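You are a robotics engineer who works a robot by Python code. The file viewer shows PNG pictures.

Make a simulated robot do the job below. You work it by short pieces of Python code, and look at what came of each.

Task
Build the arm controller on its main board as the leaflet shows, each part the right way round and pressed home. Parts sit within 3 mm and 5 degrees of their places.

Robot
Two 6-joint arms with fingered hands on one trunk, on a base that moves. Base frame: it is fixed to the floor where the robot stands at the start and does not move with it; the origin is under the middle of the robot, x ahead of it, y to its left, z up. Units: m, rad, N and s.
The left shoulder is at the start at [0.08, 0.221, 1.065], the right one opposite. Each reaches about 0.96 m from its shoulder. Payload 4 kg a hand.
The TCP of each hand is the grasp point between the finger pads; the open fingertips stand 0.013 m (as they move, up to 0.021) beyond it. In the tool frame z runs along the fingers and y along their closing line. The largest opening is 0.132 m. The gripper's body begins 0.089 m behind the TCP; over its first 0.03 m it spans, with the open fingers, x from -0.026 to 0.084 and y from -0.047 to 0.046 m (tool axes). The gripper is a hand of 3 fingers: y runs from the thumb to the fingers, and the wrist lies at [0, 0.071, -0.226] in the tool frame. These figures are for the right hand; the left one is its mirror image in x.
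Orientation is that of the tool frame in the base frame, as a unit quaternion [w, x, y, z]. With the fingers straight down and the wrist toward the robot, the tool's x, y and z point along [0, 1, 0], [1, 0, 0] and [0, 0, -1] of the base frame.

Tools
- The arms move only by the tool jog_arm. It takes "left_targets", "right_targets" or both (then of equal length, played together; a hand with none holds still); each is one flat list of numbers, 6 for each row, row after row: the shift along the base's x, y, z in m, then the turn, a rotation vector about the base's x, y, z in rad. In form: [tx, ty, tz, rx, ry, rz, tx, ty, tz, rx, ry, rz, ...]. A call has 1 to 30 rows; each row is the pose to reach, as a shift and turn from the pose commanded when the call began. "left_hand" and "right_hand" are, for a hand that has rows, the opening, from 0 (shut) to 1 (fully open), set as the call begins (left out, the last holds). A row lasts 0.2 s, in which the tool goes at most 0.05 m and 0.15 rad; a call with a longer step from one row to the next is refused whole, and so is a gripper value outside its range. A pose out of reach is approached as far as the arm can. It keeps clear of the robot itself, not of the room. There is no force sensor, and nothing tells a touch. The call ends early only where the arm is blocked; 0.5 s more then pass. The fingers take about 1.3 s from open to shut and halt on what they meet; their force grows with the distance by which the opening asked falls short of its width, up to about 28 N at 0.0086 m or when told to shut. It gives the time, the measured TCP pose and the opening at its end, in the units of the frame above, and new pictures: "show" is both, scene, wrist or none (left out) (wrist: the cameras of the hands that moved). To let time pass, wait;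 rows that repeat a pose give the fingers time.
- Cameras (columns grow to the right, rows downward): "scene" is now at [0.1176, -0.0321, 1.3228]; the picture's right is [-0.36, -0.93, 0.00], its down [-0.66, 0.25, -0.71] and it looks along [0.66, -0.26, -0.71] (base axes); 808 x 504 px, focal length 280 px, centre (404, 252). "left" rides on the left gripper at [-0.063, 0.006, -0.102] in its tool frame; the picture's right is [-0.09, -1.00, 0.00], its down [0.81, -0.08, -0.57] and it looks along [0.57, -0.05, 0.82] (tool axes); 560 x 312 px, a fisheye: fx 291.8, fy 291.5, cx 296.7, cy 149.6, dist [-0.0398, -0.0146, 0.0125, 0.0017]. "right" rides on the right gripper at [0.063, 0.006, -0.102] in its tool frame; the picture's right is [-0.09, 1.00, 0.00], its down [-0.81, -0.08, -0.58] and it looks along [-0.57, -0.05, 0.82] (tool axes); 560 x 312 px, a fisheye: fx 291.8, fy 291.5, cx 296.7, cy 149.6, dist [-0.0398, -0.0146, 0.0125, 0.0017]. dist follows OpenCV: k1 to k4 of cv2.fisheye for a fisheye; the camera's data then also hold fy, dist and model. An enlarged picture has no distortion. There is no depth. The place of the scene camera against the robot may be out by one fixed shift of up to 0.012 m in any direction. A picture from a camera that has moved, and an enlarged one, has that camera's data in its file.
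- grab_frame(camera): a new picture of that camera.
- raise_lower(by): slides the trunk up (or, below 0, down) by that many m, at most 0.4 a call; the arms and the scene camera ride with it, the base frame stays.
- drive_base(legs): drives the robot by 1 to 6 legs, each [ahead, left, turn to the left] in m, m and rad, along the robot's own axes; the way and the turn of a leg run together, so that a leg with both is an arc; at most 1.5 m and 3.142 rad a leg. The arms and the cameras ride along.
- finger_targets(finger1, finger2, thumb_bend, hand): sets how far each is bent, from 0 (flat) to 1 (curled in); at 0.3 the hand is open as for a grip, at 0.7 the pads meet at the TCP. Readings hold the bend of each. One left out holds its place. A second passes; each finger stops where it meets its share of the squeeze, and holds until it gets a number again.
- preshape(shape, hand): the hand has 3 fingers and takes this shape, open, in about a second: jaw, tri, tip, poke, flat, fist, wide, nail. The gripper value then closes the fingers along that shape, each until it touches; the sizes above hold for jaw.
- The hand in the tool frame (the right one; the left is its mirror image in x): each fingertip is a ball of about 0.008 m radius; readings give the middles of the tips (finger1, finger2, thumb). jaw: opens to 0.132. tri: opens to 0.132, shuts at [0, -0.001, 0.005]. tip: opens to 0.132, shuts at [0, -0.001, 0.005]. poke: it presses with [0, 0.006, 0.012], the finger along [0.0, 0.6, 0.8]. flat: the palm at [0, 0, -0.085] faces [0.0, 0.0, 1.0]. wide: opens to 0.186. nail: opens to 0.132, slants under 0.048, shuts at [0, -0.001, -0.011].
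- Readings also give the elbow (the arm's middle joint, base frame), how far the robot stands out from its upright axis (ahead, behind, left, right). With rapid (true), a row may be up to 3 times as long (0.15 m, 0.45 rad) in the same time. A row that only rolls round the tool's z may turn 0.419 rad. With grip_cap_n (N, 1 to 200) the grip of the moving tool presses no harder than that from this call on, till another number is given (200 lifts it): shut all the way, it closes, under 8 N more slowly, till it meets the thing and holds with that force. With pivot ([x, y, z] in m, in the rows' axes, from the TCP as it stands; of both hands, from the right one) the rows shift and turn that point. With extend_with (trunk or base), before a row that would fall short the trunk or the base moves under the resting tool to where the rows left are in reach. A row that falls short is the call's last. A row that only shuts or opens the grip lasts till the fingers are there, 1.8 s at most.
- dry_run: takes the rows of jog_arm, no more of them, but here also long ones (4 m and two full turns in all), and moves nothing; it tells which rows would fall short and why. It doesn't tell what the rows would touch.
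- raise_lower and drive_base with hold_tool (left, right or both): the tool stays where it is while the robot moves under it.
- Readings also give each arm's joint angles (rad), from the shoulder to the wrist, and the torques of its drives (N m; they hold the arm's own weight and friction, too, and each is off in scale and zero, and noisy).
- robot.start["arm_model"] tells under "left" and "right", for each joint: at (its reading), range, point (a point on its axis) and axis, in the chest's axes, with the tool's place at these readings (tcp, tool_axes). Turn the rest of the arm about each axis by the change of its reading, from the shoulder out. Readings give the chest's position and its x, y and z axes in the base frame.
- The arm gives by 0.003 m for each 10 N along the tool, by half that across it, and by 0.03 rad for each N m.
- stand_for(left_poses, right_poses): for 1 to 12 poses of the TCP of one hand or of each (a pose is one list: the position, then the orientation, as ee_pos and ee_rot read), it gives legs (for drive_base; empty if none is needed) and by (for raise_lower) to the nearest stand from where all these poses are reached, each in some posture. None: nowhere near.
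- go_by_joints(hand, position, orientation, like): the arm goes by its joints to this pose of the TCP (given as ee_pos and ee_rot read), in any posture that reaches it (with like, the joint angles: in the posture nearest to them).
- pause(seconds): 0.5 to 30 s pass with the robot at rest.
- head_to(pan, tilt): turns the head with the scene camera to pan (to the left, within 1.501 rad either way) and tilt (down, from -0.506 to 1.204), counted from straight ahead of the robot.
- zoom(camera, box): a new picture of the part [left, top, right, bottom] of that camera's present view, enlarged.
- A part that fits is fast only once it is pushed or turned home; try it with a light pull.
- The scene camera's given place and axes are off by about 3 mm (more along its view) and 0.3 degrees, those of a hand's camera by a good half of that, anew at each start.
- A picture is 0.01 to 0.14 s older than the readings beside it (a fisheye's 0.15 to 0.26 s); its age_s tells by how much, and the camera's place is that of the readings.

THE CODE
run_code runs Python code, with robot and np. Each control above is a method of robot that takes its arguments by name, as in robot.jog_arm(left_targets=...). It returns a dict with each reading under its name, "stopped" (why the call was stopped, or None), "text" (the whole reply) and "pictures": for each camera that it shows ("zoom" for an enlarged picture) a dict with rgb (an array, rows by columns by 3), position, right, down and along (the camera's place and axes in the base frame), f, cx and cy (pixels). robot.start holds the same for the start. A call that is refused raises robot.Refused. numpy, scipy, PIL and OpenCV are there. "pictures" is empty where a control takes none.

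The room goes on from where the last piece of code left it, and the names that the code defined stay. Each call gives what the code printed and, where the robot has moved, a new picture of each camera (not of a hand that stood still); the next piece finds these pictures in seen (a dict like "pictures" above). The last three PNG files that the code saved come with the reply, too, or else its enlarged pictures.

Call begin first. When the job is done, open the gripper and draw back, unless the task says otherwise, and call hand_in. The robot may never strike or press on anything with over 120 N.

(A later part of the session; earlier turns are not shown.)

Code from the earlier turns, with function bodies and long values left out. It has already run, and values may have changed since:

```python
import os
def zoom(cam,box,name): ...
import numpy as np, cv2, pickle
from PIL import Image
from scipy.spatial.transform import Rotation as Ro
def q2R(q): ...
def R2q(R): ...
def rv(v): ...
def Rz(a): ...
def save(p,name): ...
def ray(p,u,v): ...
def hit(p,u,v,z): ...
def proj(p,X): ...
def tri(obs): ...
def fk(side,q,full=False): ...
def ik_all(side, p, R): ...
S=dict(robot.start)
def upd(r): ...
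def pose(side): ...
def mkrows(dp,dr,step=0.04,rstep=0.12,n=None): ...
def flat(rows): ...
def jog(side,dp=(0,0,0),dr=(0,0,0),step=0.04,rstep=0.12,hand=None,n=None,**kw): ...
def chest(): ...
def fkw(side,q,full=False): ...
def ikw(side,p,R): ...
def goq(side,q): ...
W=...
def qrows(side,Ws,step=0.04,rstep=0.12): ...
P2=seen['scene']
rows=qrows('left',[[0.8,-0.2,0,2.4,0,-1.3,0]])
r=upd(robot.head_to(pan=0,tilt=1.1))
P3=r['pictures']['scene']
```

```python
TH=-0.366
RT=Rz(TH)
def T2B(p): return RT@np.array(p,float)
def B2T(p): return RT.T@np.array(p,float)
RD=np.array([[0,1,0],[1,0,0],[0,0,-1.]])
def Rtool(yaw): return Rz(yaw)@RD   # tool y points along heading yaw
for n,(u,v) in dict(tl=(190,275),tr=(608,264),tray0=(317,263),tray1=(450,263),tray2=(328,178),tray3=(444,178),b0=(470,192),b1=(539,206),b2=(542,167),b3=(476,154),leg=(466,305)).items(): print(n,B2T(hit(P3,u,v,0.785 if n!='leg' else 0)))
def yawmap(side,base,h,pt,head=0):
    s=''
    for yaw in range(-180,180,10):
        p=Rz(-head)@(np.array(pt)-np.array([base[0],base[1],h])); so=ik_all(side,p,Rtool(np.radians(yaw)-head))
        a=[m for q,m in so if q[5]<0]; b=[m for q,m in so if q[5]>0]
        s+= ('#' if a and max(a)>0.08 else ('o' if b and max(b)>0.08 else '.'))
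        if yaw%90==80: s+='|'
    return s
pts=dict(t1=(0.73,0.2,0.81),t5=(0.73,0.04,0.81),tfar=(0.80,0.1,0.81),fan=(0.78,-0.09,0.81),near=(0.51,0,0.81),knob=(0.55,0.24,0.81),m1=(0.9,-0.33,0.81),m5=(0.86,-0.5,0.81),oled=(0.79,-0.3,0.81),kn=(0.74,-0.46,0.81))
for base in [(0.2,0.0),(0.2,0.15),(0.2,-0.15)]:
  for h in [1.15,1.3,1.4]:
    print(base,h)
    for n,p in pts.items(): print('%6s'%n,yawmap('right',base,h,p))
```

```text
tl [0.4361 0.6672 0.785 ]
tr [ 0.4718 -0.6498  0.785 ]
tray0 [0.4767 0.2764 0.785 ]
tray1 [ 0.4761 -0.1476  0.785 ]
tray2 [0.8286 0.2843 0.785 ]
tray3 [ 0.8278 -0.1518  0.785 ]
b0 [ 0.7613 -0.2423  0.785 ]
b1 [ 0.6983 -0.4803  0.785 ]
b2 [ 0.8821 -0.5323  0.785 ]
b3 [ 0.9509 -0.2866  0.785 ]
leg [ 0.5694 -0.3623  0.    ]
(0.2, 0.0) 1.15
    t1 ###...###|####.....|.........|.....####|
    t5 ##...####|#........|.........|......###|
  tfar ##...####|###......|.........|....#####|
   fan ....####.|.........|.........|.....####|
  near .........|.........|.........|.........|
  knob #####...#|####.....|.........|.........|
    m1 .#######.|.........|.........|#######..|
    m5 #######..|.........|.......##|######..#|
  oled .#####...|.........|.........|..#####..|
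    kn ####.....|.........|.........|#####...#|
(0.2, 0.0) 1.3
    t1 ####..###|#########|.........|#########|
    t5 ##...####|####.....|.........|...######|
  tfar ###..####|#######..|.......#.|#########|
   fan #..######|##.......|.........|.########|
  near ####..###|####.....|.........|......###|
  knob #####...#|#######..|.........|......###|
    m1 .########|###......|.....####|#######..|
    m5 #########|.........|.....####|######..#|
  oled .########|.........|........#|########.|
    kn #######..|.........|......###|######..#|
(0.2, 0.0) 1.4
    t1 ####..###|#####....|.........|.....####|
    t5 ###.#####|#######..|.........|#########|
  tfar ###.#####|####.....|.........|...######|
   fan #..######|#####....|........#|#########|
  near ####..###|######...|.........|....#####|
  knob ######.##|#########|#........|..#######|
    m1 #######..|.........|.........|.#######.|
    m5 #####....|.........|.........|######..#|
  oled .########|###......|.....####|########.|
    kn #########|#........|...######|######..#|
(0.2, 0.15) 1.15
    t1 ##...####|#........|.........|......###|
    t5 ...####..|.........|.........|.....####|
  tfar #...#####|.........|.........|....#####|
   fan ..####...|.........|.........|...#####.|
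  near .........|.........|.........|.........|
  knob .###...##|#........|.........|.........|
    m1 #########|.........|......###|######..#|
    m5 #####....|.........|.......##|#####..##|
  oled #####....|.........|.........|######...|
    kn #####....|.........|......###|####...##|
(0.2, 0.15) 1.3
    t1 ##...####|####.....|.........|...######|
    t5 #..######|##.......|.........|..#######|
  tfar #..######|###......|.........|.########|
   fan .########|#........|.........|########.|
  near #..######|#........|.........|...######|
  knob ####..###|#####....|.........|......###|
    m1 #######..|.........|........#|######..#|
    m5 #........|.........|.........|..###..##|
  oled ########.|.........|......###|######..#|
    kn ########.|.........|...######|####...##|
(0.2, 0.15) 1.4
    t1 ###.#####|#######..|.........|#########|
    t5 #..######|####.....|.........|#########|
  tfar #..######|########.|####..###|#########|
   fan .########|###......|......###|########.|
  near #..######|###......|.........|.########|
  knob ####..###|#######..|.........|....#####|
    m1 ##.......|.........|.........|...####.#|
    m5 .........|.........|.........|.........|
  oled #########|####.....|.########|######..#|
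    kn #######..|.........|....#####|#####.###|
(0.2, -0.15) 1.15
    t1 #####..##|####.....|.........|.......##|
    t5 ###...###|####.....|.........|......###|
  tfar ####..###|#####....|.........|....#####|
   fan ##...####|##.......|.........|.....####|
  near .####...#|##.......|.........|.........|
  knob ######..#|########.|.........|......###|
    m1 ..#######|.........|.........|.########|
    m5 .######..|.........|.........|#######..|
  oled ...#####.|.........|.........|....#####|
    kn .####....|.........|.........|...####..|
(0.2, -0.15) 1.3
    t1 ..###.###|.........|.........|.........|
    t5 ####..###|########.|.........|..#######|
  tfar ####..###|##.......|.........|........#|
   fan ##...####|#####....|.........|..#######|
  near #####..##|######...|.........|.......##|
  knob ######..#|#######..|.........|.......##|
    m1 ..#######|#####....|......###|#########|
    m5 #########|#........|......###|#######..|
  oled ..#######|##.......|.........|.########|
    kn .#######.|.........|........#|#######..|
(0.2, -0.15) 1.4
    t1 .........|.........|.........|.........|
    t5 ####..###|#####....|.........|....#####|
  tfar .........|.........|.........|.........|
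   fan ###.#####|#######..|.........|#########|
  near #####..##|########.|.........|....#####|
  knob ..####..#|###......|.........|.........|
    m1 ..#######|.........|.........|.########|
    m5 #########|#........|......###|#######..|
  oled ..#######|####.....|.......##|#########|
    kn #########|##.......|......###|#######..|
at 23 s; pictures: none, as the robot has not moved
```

```python
rows=qrows('left',[[1.45,-0.2,0,2.4,0,-1.3,0]])
r=upd(robot.jog_arm(left_targets=flat(rows))); print(S['left_joint angles'],B2T(S['left_ee_pos']))
r=upd(robot.drive_base(legs=[[0.2,0,0]])); print(S['robot x, y, heading'],S['stands out'],B2T(S['right_ee_pos']))
for sh in ['tip','tri','nail','jaw']:
    r=upd(robot.preshape(shape=sh,hand='right')); print(sh,S['right_fingertips'],S['right_grip_width'],S['right_bend'])
    for o in [0.3,0.15,0.0]:
        jog('right',hand=o); print('   ',o,S['right_fingertips'],S['right_grip_width'],S['right_bend'])
        if o==0.15: save(robot.grab_frame(camera='right')['pictures']['right'],'sh_%s.png'%sh)
im=np.vstack([np.hstack([np.array(Image.open('sh_%s.png'%s)) for s in ss]) for ss in [['tip','tri'],['nail','jaw']]]); save(im,'a.png')
```

```text
[1.449, -0.204, 0.0, 2.396, -0.003, -1.292, 0.003] [0.1404 0.7055 1.0936]
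[0.1896, -0.0736, -0.37] [0.439, 0.29, 0.724, 0.742] [ 0.6134 -0.7152  1.0774]
tip [[0.0124, 0.0739, 0.0049], [-0.0115, 0.0744, 0.0046], [-0.0002, -0.0748, 0.0043]] 0.1319 [0.3, 0.3, 0.3]
    0.3 [[0.0119, 0.0269, 0.005], [-0.0123, 0.0263, 0.0049], [0.0003, -0.0281, 0.0044]] 0.039 [0.58, 0.58, 0.58]
    0.15 [[0.012, 0.0168, 0.0056], [-0.0123, 0.0169, 0.0045], [0.0004, -0.0179, 0.0043]] 0.0184 [0.65, 0.65, 0.64]
    0.0 [[0.012, 0.0023, 0.003], [-0.0124, 0.0024, 0.0031], [0.0002, 0.0008, 0.0001]] 0.0001 [0.73, 0.73, 0.73]
tri [[0.0121, 0.0689, 0.0075], [-0.0128, 0.0683, 0.0065], [-0.0001, -0.0704, 0.0066]] 0.1317 [0.33, 0.33, 0.3]
    0.3 [[0.0117, 0.0279, 0.0057], [-0.0124, 0.0272, 0.0058], [0.0001, -0.0296, 0.0054]] 0.0377 [0.58, 0.58, 0.58]
    0.15 [[0.0121, 0.0179, 0.0053], [-0.0117, 0.0189, 0.005], [0.0008, -0.0194, 0.0033]] 0.0194 [0.64, 0.64, 0.64]
    0.0 [[0.0127, 0.0029, 0.0037], [-0.0124, 0.0027, 0.0037], [0.0001, 0.0018, 0.0016]] 0.0 [0.72, 0.72, 0.72]
nail [[0.0118, 0.066, 0.0076], [-0.0123, 0.0715, 0.0063], [-0.0005, -0.0684, 0.0069]] 0.1312 [0.34, 0.31, 0.3]
    0.3 [[0.012, 0.0288, -0.0103], [-0.0119, 0.0285, -0.0104], [0.0, -0.0288, -0.0117]] 0.0405 [0.62, 0.62, 0.48]
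    0.15 [[0.0126, 0.0178, -0.0114], [-0.012, 0.0185, -0.0111], [-0.0001, -0.0193, -0.012]] 0.0195 [0.7, 0.69, 0.49]
    0.0 [[0.0124, 0.0015, -0.013], [-0.0127, 0.0026, -0.0138], [0.0001, -0.002, -0.0166]] 0.0003 [0.78, 0.78, 0.63]
jaw [[0.0116, 0.0662, 0.0068], [-0.0114, 0.0709, 0.0061], [-0.0001, -0.07, 0.0062]] 0.1283 [0.35, 0.32, 0.31]
    0.3 [[0.0118, 0.0281, 0.0053], [-0.0125, 0.0269, 0.0038], [-0.0004, -0.0283, 0.0042]] 0.0383 [0.58, 0.59, 0.58]
    0.15 [[0.0119, 0.0178, 0.0047], [-0.0123, 0.0183, 0.005], [0.0005, -0.0182, 0.0039]] 0.0201 [0.64, 0.64, 0.64]
    0.0 [[0.0118, 0.0026, 0.0043], [-0.0124, 0.002, 0.0033], [0.0, -0.003, 0.0021]] 0.0 [0.73, 0.73, 0.74]
at 51 s; pictures: scene, right, left, sh_nail.png, sh_jaw.png, a.png
```

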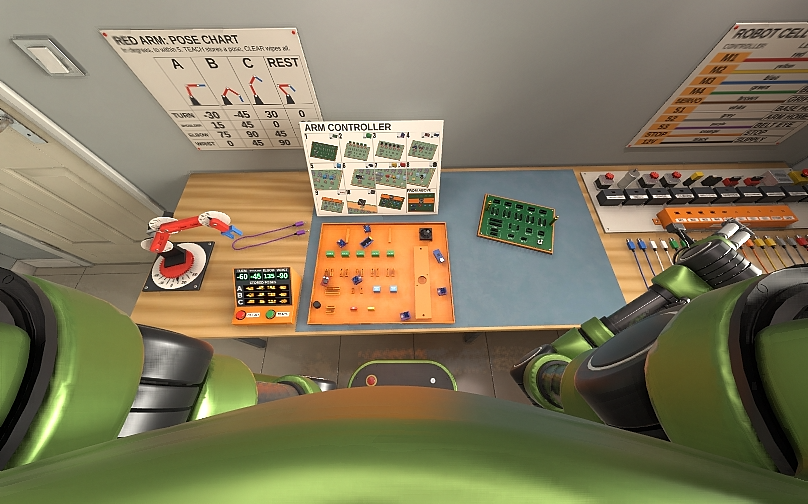

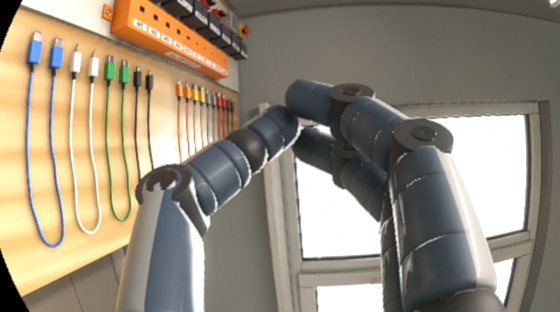

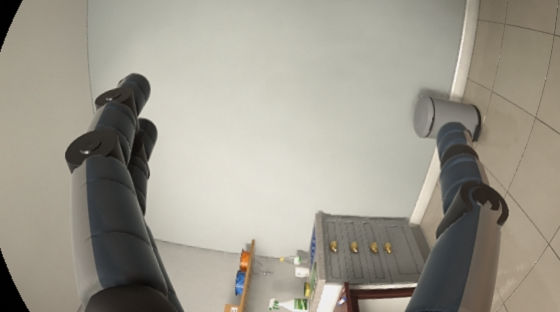

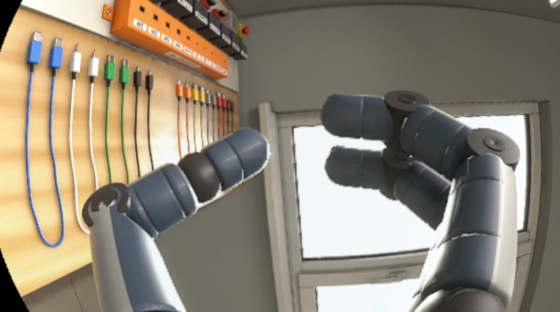

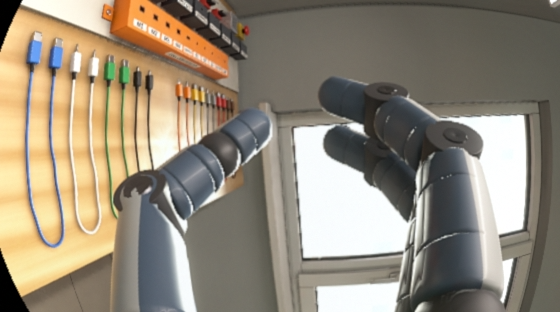

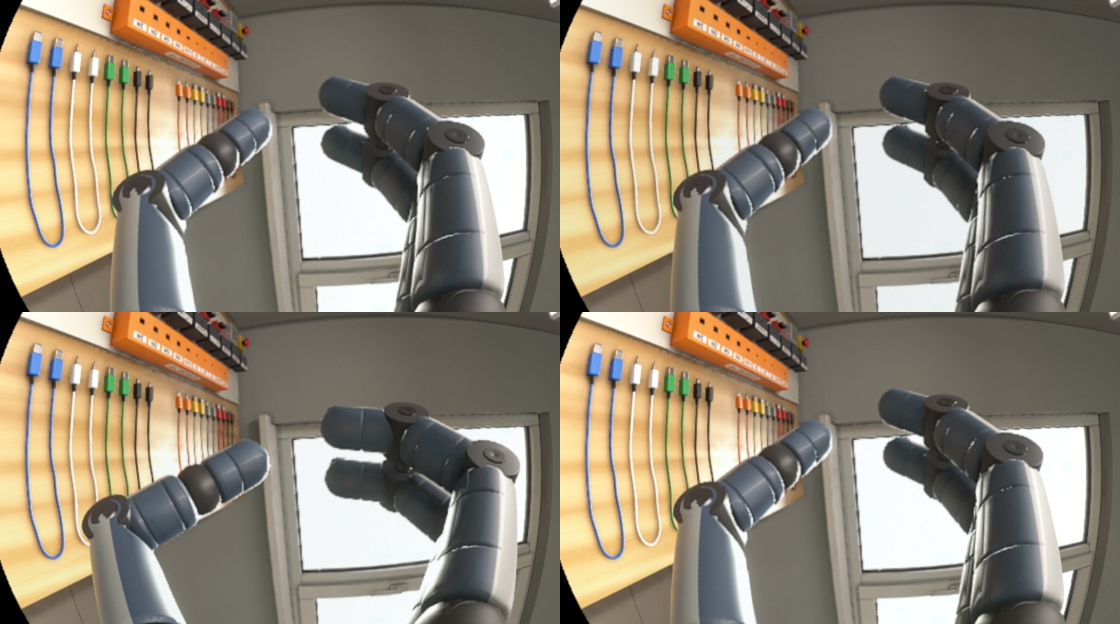

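```python
def toT(p):
    q=dict(p)
    for k in ['position','right','down','along']: q[k]=B2T(p[k])
    return q
def poseT(side='right'):
    p,R=pose(side); return B2T(p), RT.T@R
def yawof(R): return np.arctan2(R[1,1],R[0,1])
def ikT(side,p,R,near=None):
    so=[(q,m) for q,m in ikw(side,T2B(p),RT@R) if q[5]<0]
    if not so: return None,-9
    so.sort(key=lambda a:-a[1]); return so[0]
def qpath_min(side,Ws):
    q=np.array(S[side+'_joint angles'],float); lo=9; far=-9
    for w in Ws:
        for t in np.linspace(0,1,25):
            p,R,pts=fkw(side,q+(np.array(w)-q)*t,True)
            tips=[p+R@np.array([0,y,0.01]) for y in(-0.08,0.08)]+[p+R@np.array([0.084 if side=='right' else -0.084,0,-0.09])]
            lo=min(lo,min(a[2] for a in tips)); far=max(far,max(B2T(a)[0] for a in tips))
        q=np.array(w)
    return lo,far
def runq(side,Ws,**kw):
    for w in Ws:
        for it in range(6):
            rows=qrows(side,[w])
            r=upd(robot.jog_arm(**{side+'_targets':flat(rows[:30])},**kw))
            if r['stopped']: return False
            if len(rows)<=30: break
    return True
def lin(side,p,R,step=0.04,rstep=0.12,**kw):
    p0,R0=poseT(side); dp=T2B(np.array(p)-p0); dr=T2B(Ro.from_matrix(R@R0.T).as_rotvec())
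    return jog(side,dp,dr,step,rstep,**kw)
def linok(side,p,R,n=12):
    p0,R0=poseT(side); w=Ro.from_matrix(R@R0.T).as_rotvec(); ql=np.array(S[side+'_joint angles']); mm=9
    for t in np.linspace(0,1,n+1)[1:]:
        q,m=ikT(side,p0+(np.array(p)-p0)*t,rv(w*t)@R0)
        if q is None: return -9
        if np.abs(q-ql).max()>1.5: return -8
        ql=q; mm=min(mm,m)
    return mm
def st(side='right'):
    p,R=poseT(side); tilt=np.degrees(np.arccos(np.clip(-R[2,2],-1,1)))
    print(side,'T',p,'yaw %.2f tilt %.2f'%(np.degrees(yawof(R)),tilt),'q',S[side+'_joint angles'],'w',S[side+'_grip_width'],'t',S['clock'])
def grab(cam): return toT(robot.grab_frame(camera=cam)['pictures'][cam])
def zoomT(cam,box,name=None):
    p=robot.zoom(camera=cam,box=[float(b) for b in box])['pictures']['zoom']
    if name: save(p,name)
    return toT(p)
D=np.radians
jog('right',hand=1.0)
q,m=ikT('right',[0.76,-0.38,0.95],Rtool(D(75))); print(q,m,qpath_min('right',[q]))
q,m=ikT('right',[0.76,-0.38,0.95],Rtool(D(-105))); print(q,m,qpath_min('right',[q]))
```

```text
[ 0.1771  0.43    0.      1.6553 -0.7886 -2.0059 -1.8638] 0.0012068296604907935 (np.float64(0.9233803564434155), np.float64(0.8342662018348114))
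[ 0.454   0.4498  0.      1.6233  0.8017 -2.0678  1.777 ] -0.06069672074701726 (np.float64(0.923177484745159), np.float64(0.8415878051475395))
at 52 s; pictures: scene, right
```

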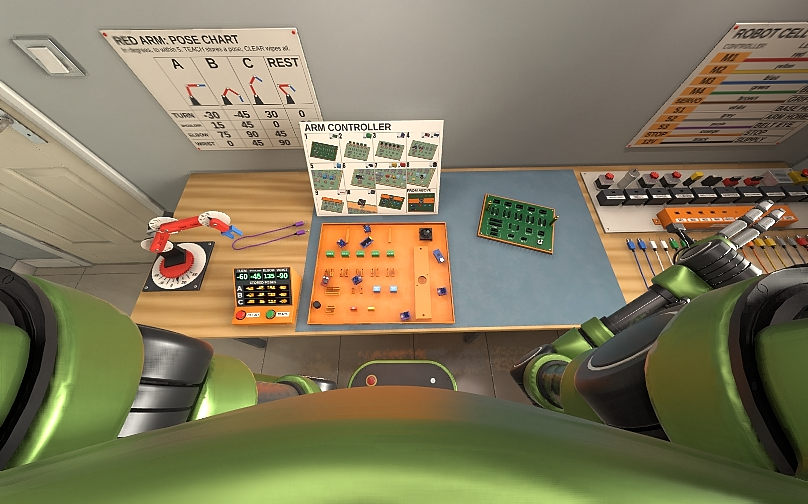

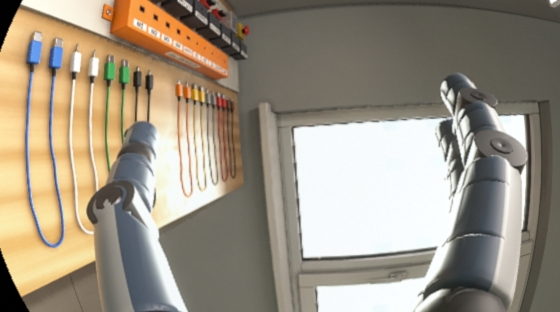

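```python
q,m=ikT('right',[0.78,-0.38,0.95],Rtool(D(105))); print(q,m,qpath_min('right',[q]))
runq('right',[q]); st()
lin('right',[0.78,-0.38,0.92],Rtool(D(105))); st()
p=zoomT('right',[150,30,450,250],'a.png')
print({k:v for k,v in p.items() if k!='rgb'},p['rgb'].shape)
```

```text
[ 0.1831  0.3902  0.      1.7185 -0.6297 -1.7225 -2.2408] 0.28459840919701795 (np.float64(0.9341233702909759), np.float64(0.8367497989561793))
right T [ 0.783  -0.3801  0.9504] yaw 105.01 tilt 0.00 q [0.185, 0.393, 0.0, 1.719, -0.627, -1.726, -2.243] w 0.132 t 57.5
right T [ 0.7795 -0.3808  0.9202] yaw 104.90 tilt 0.16 q [0.187, 0.353, 0.0, 1.686, -0.62, -1.667, -2.197] w 0.132 t 58.3
{'position': array([ 0.7178, -0.3897,  1.0205]), 'right': array([-0.1668,  0.986 , -0.0013]), 'down': array([0.806 , 0.1371, 0.576 ]), 'along': array([ 0.568 ,  0.095 , -0.8175]), 'f': 451.3, 'cx': 272.0, 'cy': 300.1, 'age_s': 0.209} (560, 560, 3)
at 58 s; pictures: scene, right, a.png
```

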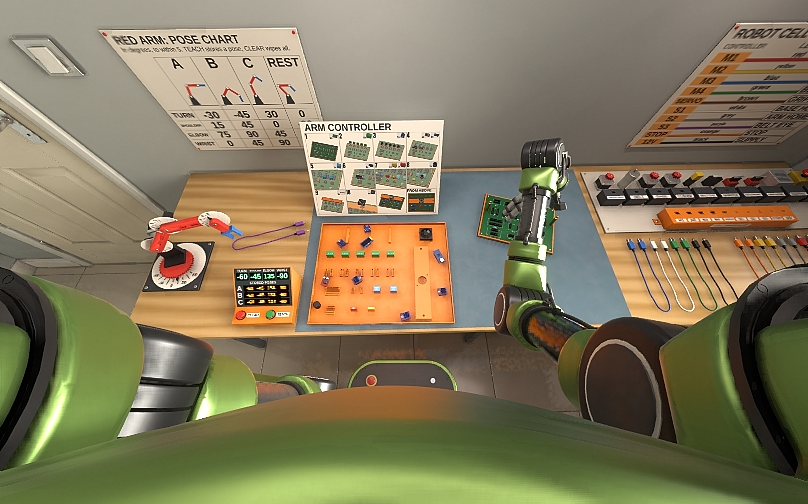

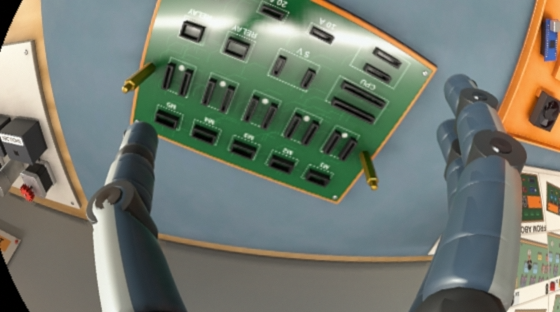

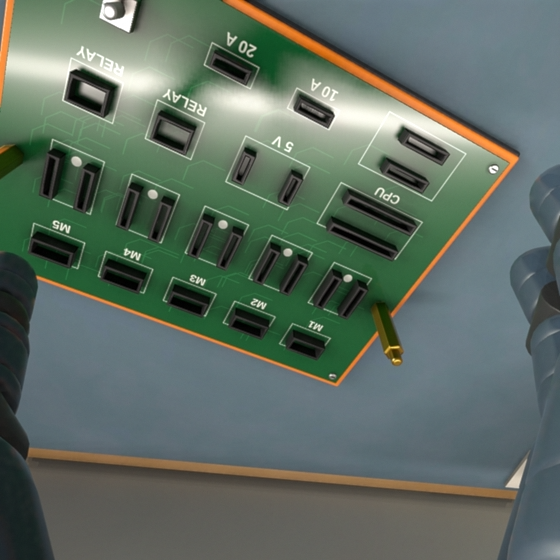

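```python
import time
def ortho(p,c,z,w,h,res=0.0002,head=0.0):
    # image up = heading 'head', image right = to the right of it
    nu,nv=int(w/res),int(h/res)
    uu,vv=np.meshgrid((np.arange(nu)-nu/2)*res,-(np.arange(nv)-nv/2)*res)
    f=np.array([np.cos(head),np.sin(head)]); r_=np.array([np.sin(head),-np.cos(head)])
    X=np.stack([c[0]+uu*r_[0]+vv*f[0],c[1]+uu*r_[1]+vv*f[1],np.full_like(uu,z)],-1)
    m=proj(p,X).astype(np.float32)
    return cv2.remap(np.asarray(p['rgb']).astype(np.uint8),m[...,0],m[...,1],cv2.INTER_CUBIC)
def zoomat(cam,X,size,name=None,ref=None):
    if ref is None: ref=grab(cam)
    u,v=proj(ref,X); H,W=ref['rgb'].shape[:2]
    sx=size/2; sy=size/2*(H/W if cam=='scene' else 1)
    sy=min(sy,H/2)
    u=np.clip(u,sx,W-sx); v=np.clip(v,sy,H-sy)
    return zoomT(cam,[u-sx,v-sy,u+sx,v+sy],name)
lin('right',[0.73,-0.38,0.90],Rtool(D(100))); st()
t0=time.time(); g=grab('right'); print(time.time()-t0)
t0=time.time(); p=zoomat('right',[0.82,-0.385,0.79],300,ref=g); print(time.time()-t0)
save(ortho(p,[0.822,-0.385],0.79,0.28,0.22,0.0003,D(-15)),'a.png')
p=zoomat('right',[0.85,-0.39,0.79],90,'b.png',ref=g); print(p['f'],p['cx'],p['cy'])
```

```text
right T [ 0.7301 -0.3805  0.8991] yaw 100.30 tilt 0.36 q [0.197, 0.227, 0.0, 1.803, -0.653, -1.695, -2.145] w 0.132 t 59.2
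2.8758935928344727
3.6654019355773926
1740.9 416.2 102.0
at 59 s; pictures: scene, right, a.png, b.png
```

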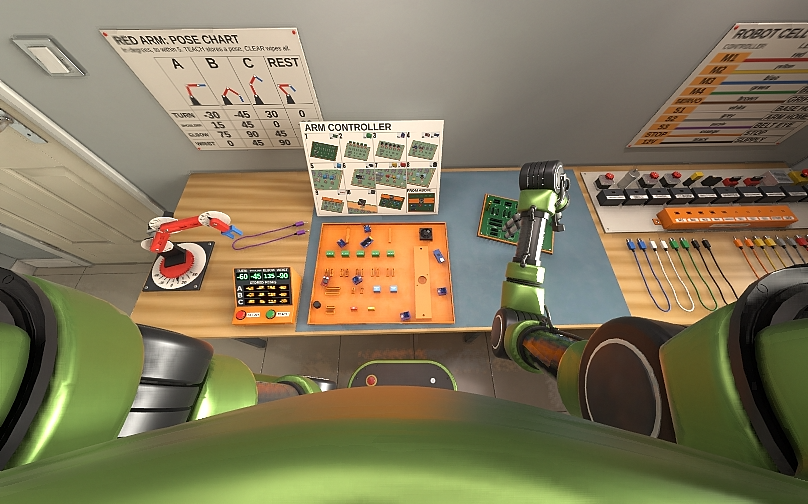

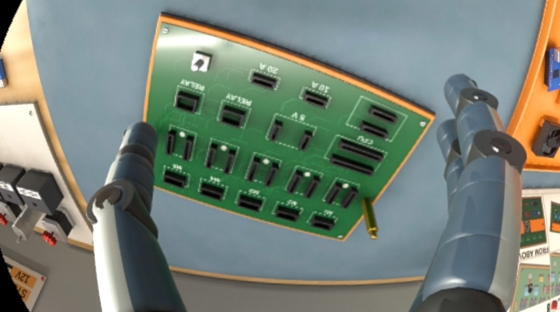

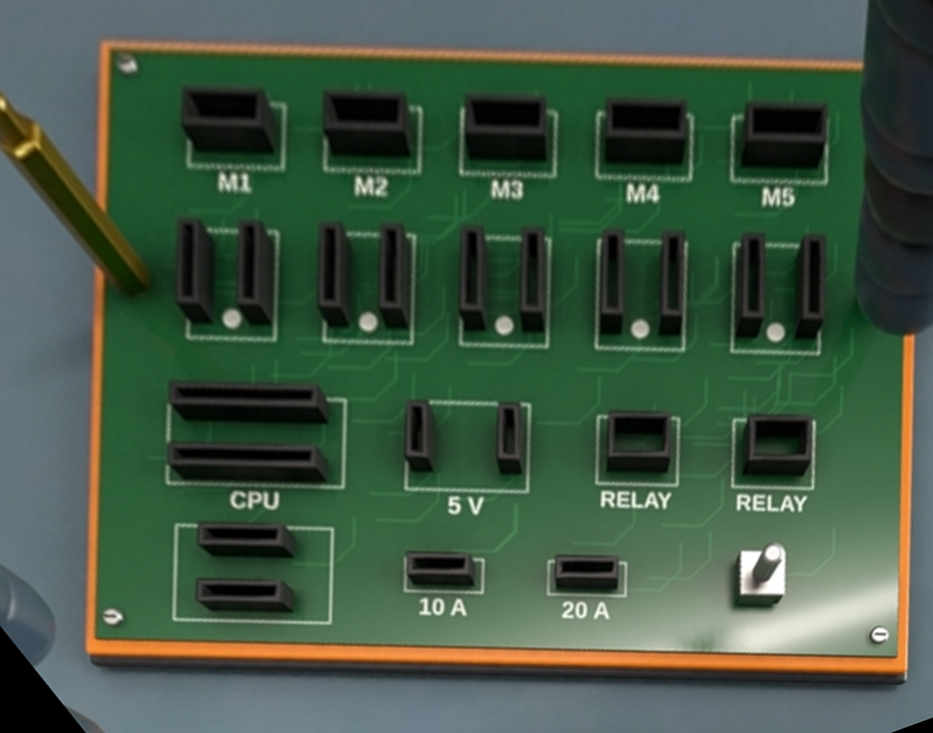

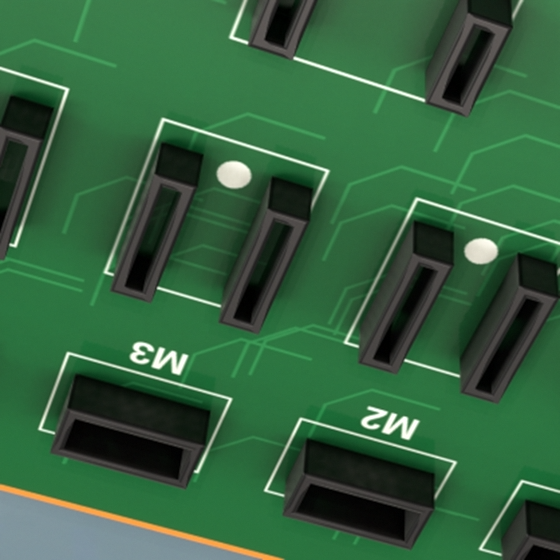

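```python
CAL=[]
BC=np.array([0.822,-0.385,0.79])
def calview(side,size=260):
    p,R=poseT(side)
    ref=dict(robot.start['pictures'][side]); 
    sx=1 if side=='right' else -1
    ref['position']=p+R@np.array([0.063*sx,0.006,-0.102]); ref['right']=R@np.array([-0.09,1.0*sx,0]); ref['down']=R@np.array([-0.81*sx,-0.08,-0.58]); ref['along']=R@np.array([-0.57*sx,-0.05,0.82])
    z=zoomat(side,BC,size,ref=ref)
    CAL.append(dict(side=side,p=p,R=R,pic=z,q=S[side+'_joint angles']))
    Rc=np.array([z['right'],z['down'],z['along']]).T
    print(R.T@(z['position']-p),Ro.from_matrix(R.T@Rc).as_rotvec())
calview('right')
for yaw,dz,off,lat in [(80,0.885,0.03,0),(120,0.95,0.08,0.02),(140,0.885,0.04,0),(145,0.93,0.06,-0.04),(110,0.88,0.0,0.03)]:
    R=Rtool(D(yaw)); p=BC+off*R[:,0]+lat*R[:,1]; p[2]=dz
    m=linok('right',p,R)
    if m<0.03: print('skip',yaw,m); continue
    lin('right',p,R); st(); calview('right')
```

```text
[ 0.0619  0.0067 -0.1018] [-0.4634 -0.506   1.6057]
right T [ 0.7924 -0.3787  0.8843] yaw 80.12 tilt 0.41 q [0.162, 0.436, 0.0, 1.45, -0.731, -1.815, -1.773] w 0.132 t 60.2
[ 0.0639  0.0065 -0.1009] [-0.4622 -0.5068  1.6072]
right T [ 0.7418 -0.4079  0.9506] yaw 119.80 tilt 0.16 q [0.286, 0.279, 0.0, 1.89, -0.459, -1.621, -2.536] w 0.132 t 62.1
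[ 0.0631  0.0052 -0.1007] [-0.4634 -0.5078  1.6031]
right T [ 0.7969 -0.4155  0.883 ] yaw 139.93 tilt 0.47 q [0.314, 0.319, 0.0, 1.63, -0.248, -1.302, -2.768] w 0.132 t 63.1
[ 0.0629  0.0051 -0.1023] [-0.4636 -0.5088  1.6065]
right T [ 0.8205 -0.4578  0.9305] yaw 145.05 tilt 0.32 q [0.386, 0.438, 0.0, 1.588, -0.147, -1.337, -2.936] w 0.132 t 64.1
[ 0.0627  0.0051 -0.1029] [-0.4605 -0.5069  1.6047]
right T [ 0.8126 -0.3551  0.8802] yaw 110.05 tilt 0.26 q [0.131, 0.38, 0.0, 1.527, -0.609, -1.538, -2.147] w 0.132 t 65.7
[ 0.0653  0.0061 -0.1021] [-0.4602 -0.5095  1.6079]
at 66 s; pictures: scene, right, 068_zoom.png, 070_zoom.png, 072_zoom.png
```

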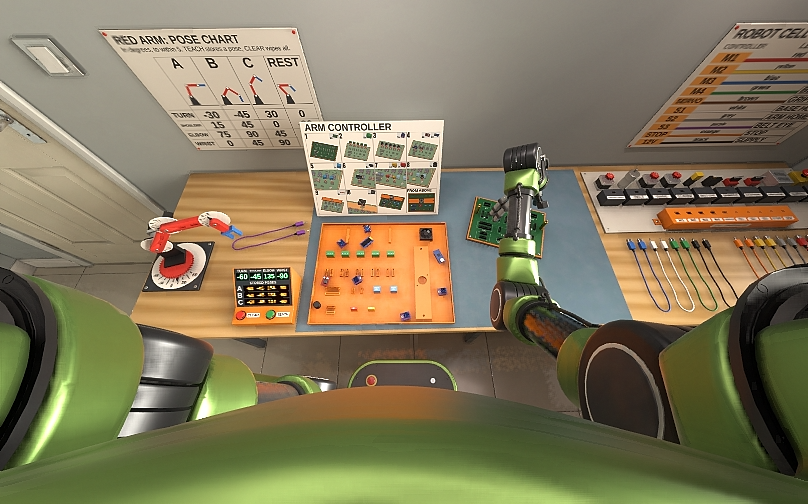

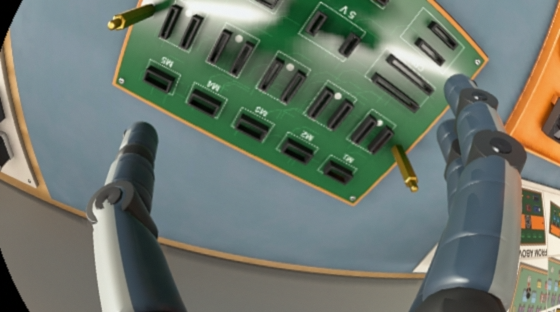

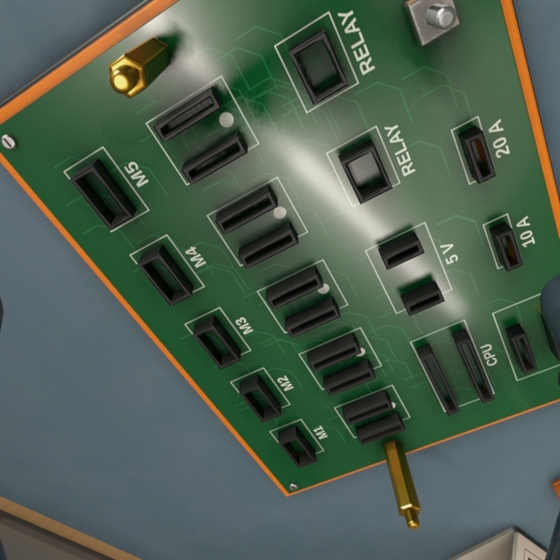

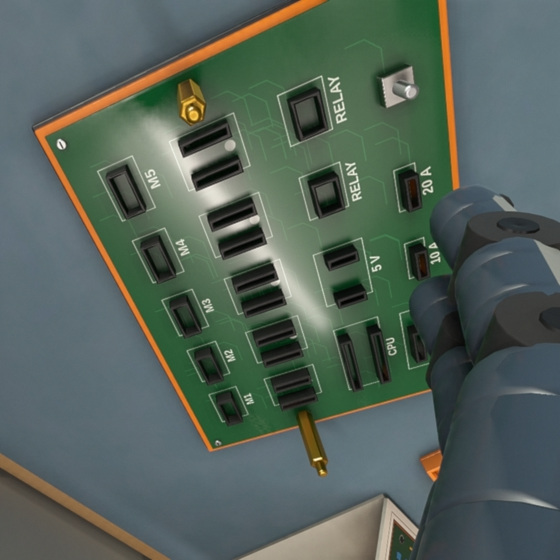

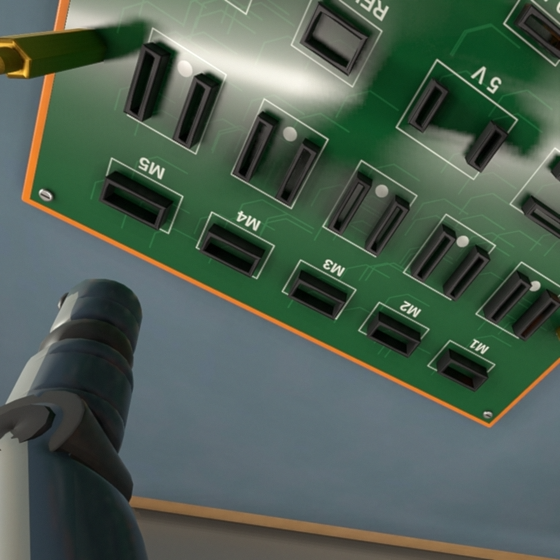

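```python
def goto(side,p,R,zmin=0.88,xmax=0.98,verbose=True):
    q,m=ikT(side,p,R)
    if m<0.02: print('no ik',q,m); return False
    lo,far=qpath_min(side,[q])
    if lo<zmin or far>xmax: print('path unsafe',lo,far); return False
    ok=runq(side,[q])
    if ok: lin(side,p,R)
    if verbose: st(side)
    return ok
lin('right',[0.68,-0.42,0.97],Rtool(D(135))); st()
goto('right',[0.68,-0.42,0.97],Rtool(D(-150)))
for yaw,dz,off,lat in [(-150,0.94,0.07,0.0),(-175,0.885,0.04,0),(-180,0.92,0.1,0.02),(-130,0.885,0.04,0.0),(-105,0.89,0.05,0.0),(-105,0.93,0.07,0.02)]:
    R=Rtool(D(yaw)); p=BC+off*R[:,0]+lat*R[:,1]; p[2]=dz
    m=linok('right',p,R)
    if m<0.03: print('skip',yaw,m); continue
    lin('right',p,R); st(); calview('right',280)
```

```text
right T [ 0.6798 -0.42    0.9692] yaw 134.76 tilt 0.32 q [0.403, 0.159, 0.0, 2.128, -0.243, -1.627, -2.857] w 0.132 t 67.3
right T [ 0.6814 -0.4196  0.971 ] yaw -149.86 tilt 0.41 q [0.604, 0.236, 0.0, 2.026, 0.653, -1.857, 2.334] w 0.132 t 76.9
right T [ 0.8567 -0.445   0.9399] yaw -149.62 tilt 0.26 q [0.464, 0.6, 0.0, 1.349, 0.567, -1.529, 2.246] w 0.132 t 78.5
[ 0.0616  0.0063 -0.1028] [-0.4611 -0.5074  1.6088]
right T [ 0.8256 -0.4259  0.8845] yaw -175.45 tilt 0.26 q [0.415, 0.398, 0.0, 1.511, 0.325, -1.283, 2.653] w 0.132 t 79.9
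[ 0.0616  0.0072 -0.1025] [-0.4619 -0.5114  1.6043]
right T [ 0.8013 -0.4869  0.9195] yaw 179.78 tilt 0.32 q [0.531, 0.435, 0.0, 1.562, 0.339, -1.374, 2.651] w 0.132 t 80.8
[ 0.0619  0.0057 -0.1029] [-0.4631 -0.5126  1.6045]
right T [ 0.8536 -0.4086  0.8869] yaw -129.80 tilt 0.36 q [0.431, 0.579, 0.0, 1.222, 0.674, -1.585, 1.92] w 0.132 t 82.9
[ 0.0622  0.0058 -0.1014] [-0.4624 -0.5063  1.6048]
right T [ 0.8709 -0.3981  0.8895] yaw -105.03 tilt 0.00 q [0.405, 0.719, 0.0, 0.991, 0.707, -1.768, 1.55] w 0.132 t 84.2
[ 0.0619  0.0057 -0.102 ] [-0.4637 -0.5079  1.6069]
right T [ 0.8824 -0.4232  0.9288] yaw -105.14 tilt 0.16 q [0.433, 0.812, 0.0, 0.937, 0.714, -1.815, 1.557] w 0.132 t 85.0
[ 0.063  0.006 -0.103] [-0.461  -0.5066  1.6072]
at 85 s; pictures: scene, right, 085_zoom.png, 087_zoom.png, 089_zoom.png
```

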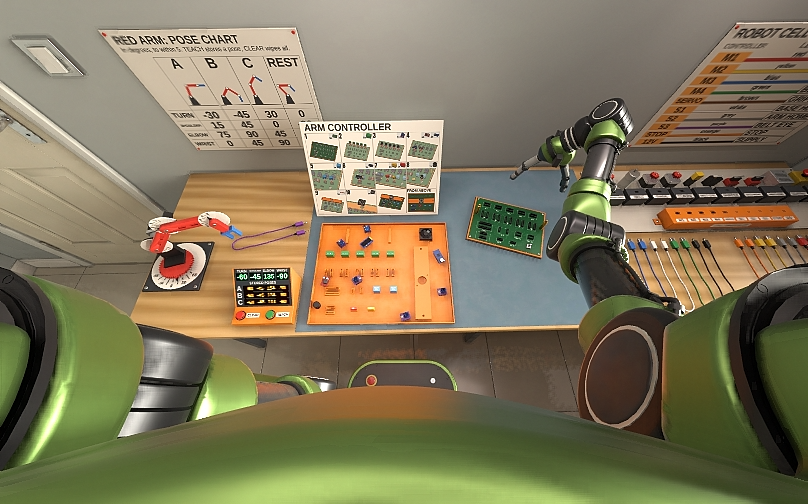

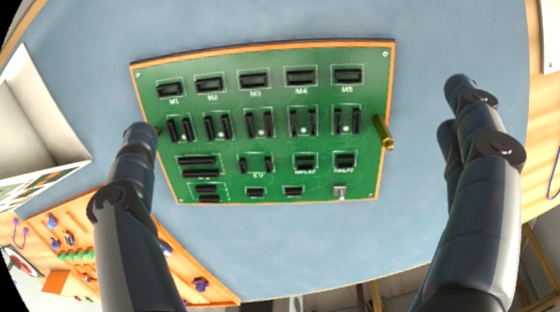

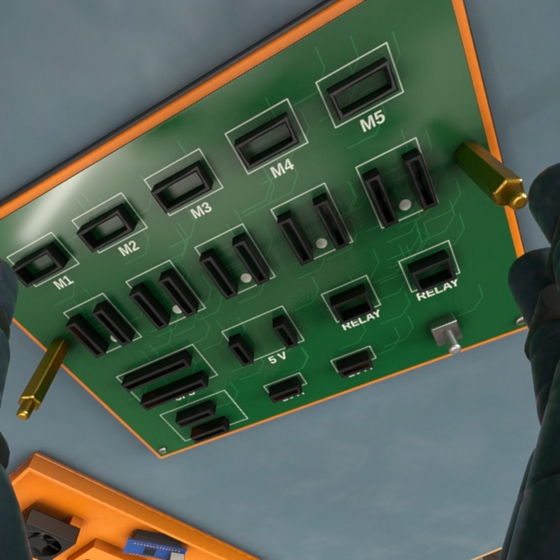

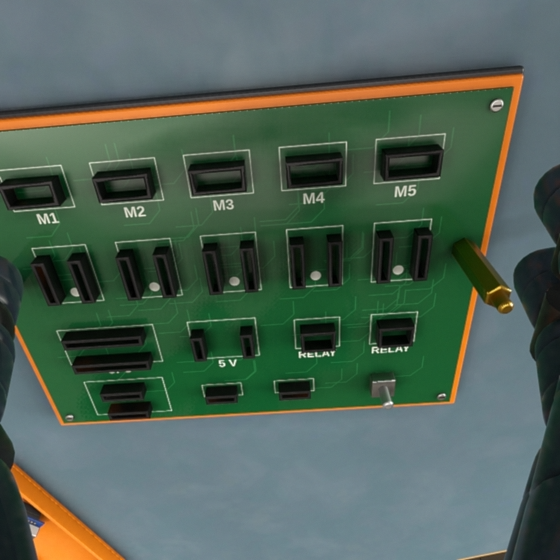

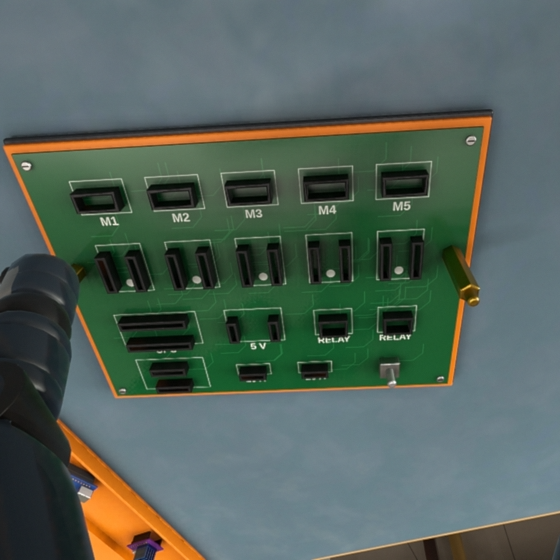

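```python
for c in CAL:
    if not c['pic'].get('half'): c['pic']['cx']-=0.5; c['pic']['cy']-=0.5; c['pic']['half']=True
_zoomT=zoomT
def zoomT(cam,box,name=None):
    p=robot.zoom(camera=cam,box=[float(b) for b in box])['pictures']['zoom']
    if name: save(p,name)
    p=toT(p); p['cx']-=0.5; p['cy']-=0.5; p['half']=True
    return p
pickle.dump(CAL,open('cal.pkl','wb'))
ims=[ortho(c['pic'],[0.822,-0.385],0.794,0.26,0.2,0.0006,D(-16.4)) for c in CAL]
save(np.vstack([np.hstack(ims[i:i+3]) for i in range(0,12,3)]),'a.png')
save(ortho(CAL[0]['pic'],[0.822,-0.385],0.794,0.26,0.2,0.0002,D(-16.4)),'b.png')
```

```text
at 85 s; pictures: a.png, b.png
```

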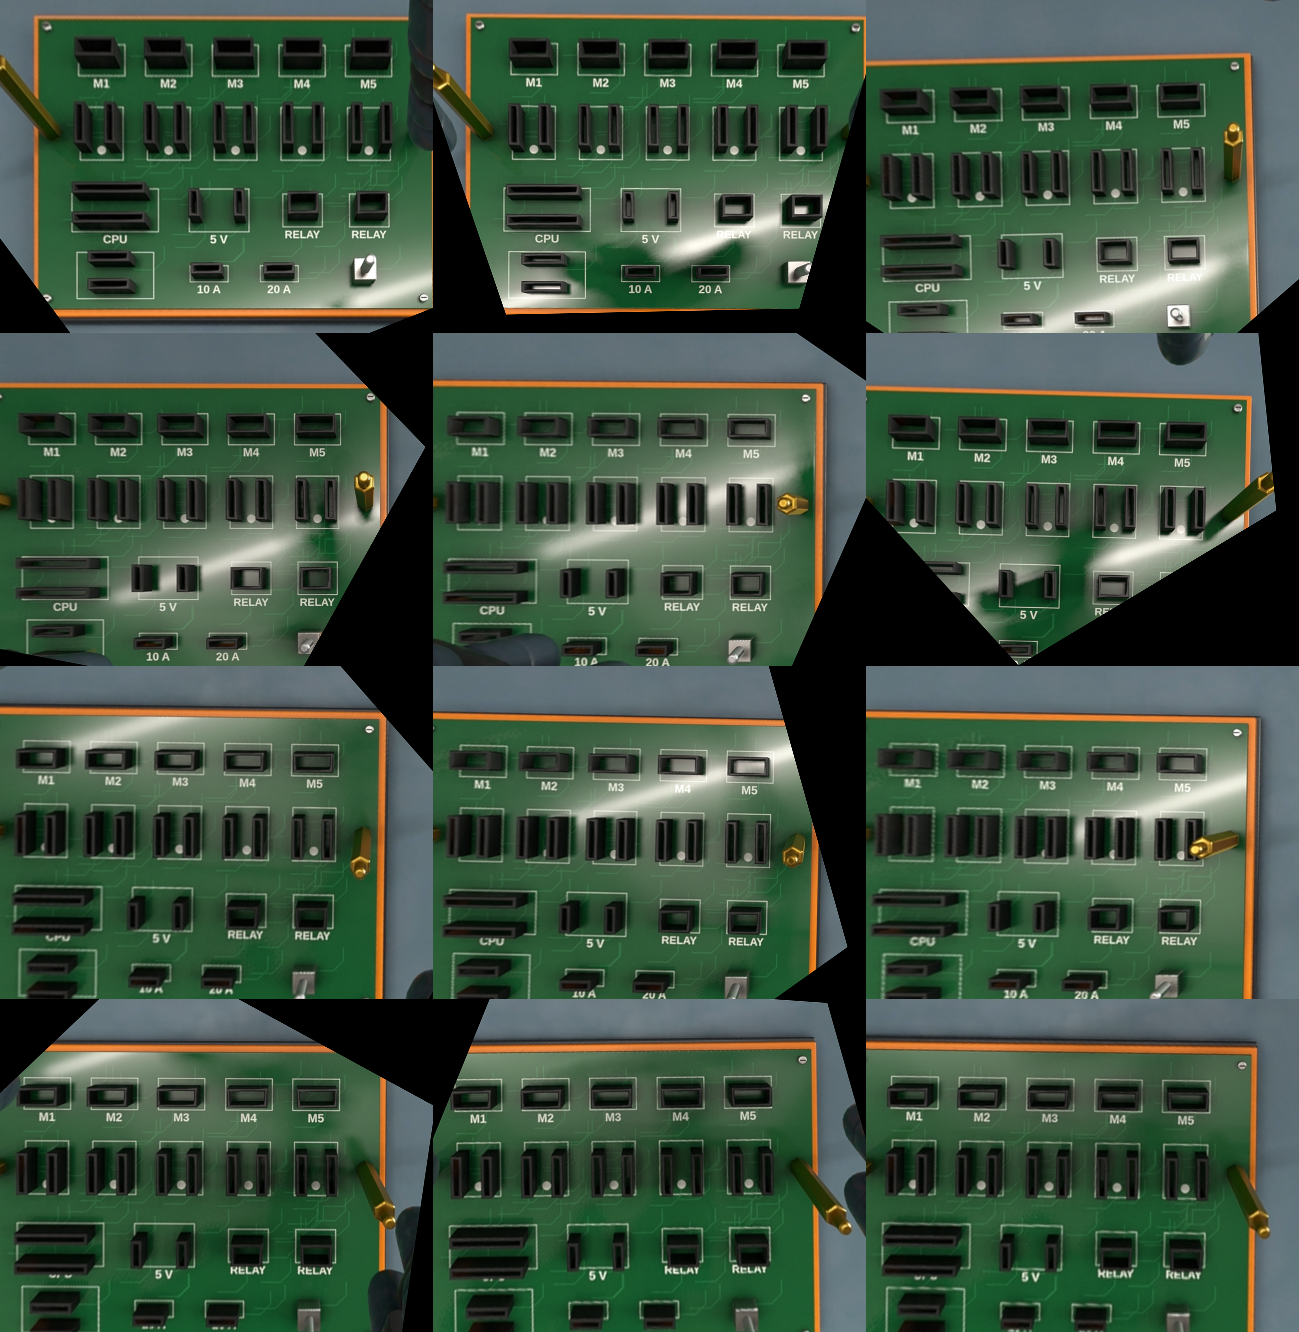

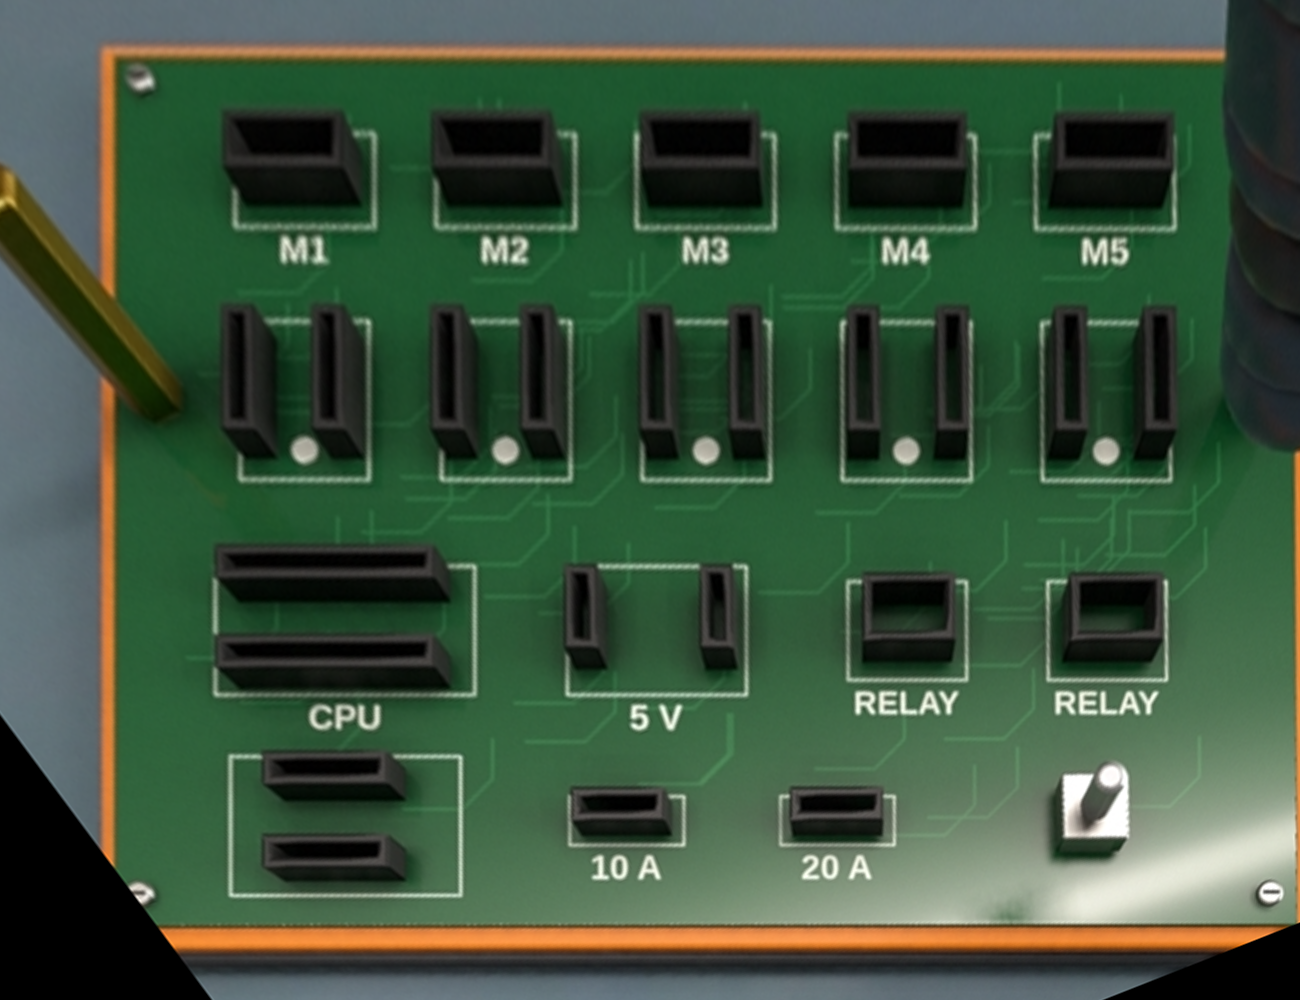

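```python
a=zoomT('scene',[440,180,575,265],'a.png')
upd(robot.pause(seconds=10))
b=zoomT('scene',[440,180,575,265],'b.png')
ga=cv2.cvtColor(a['rgb'].astype(np.uint8),cv2.COLOR_RGB2GRAY).astype(np.float32); gb=cv2.cvtColor(b['rgb'].astype(np.uint8),cv2.COLOR_RGB2GRAY).astype(np.float32)
print(cv2.phaseCorrelate(ga[90:480,150:660],gb[90:480,150:660]))
print(a['position'],b['position'],a['along'],b['along'])
print(sorted(os.listdir('.')))
```

```text
((0.09807191680093297, -0.035610410615163346), 0.9803434366732836)
[ 0.3028 -0.0011  1.5967] [ 0.3028 -0.0009  1.5967] [ 0.4542 -0.0001 -0.8909] [ 0.4543 -0.0002 -0.8909]
['.link', '.mark', '.new', '.shown', 'a.png', 'b.png', 'c.png', 'cal.pkl', 'lib.py', 'now.json', 'pics', 'printed.txt', 'sh_jaw.png', 'sh_nail.png', 'sh_tip.png', 'sh_tri.png']
at 95 s; pictures: scene, a.png, b.png
```

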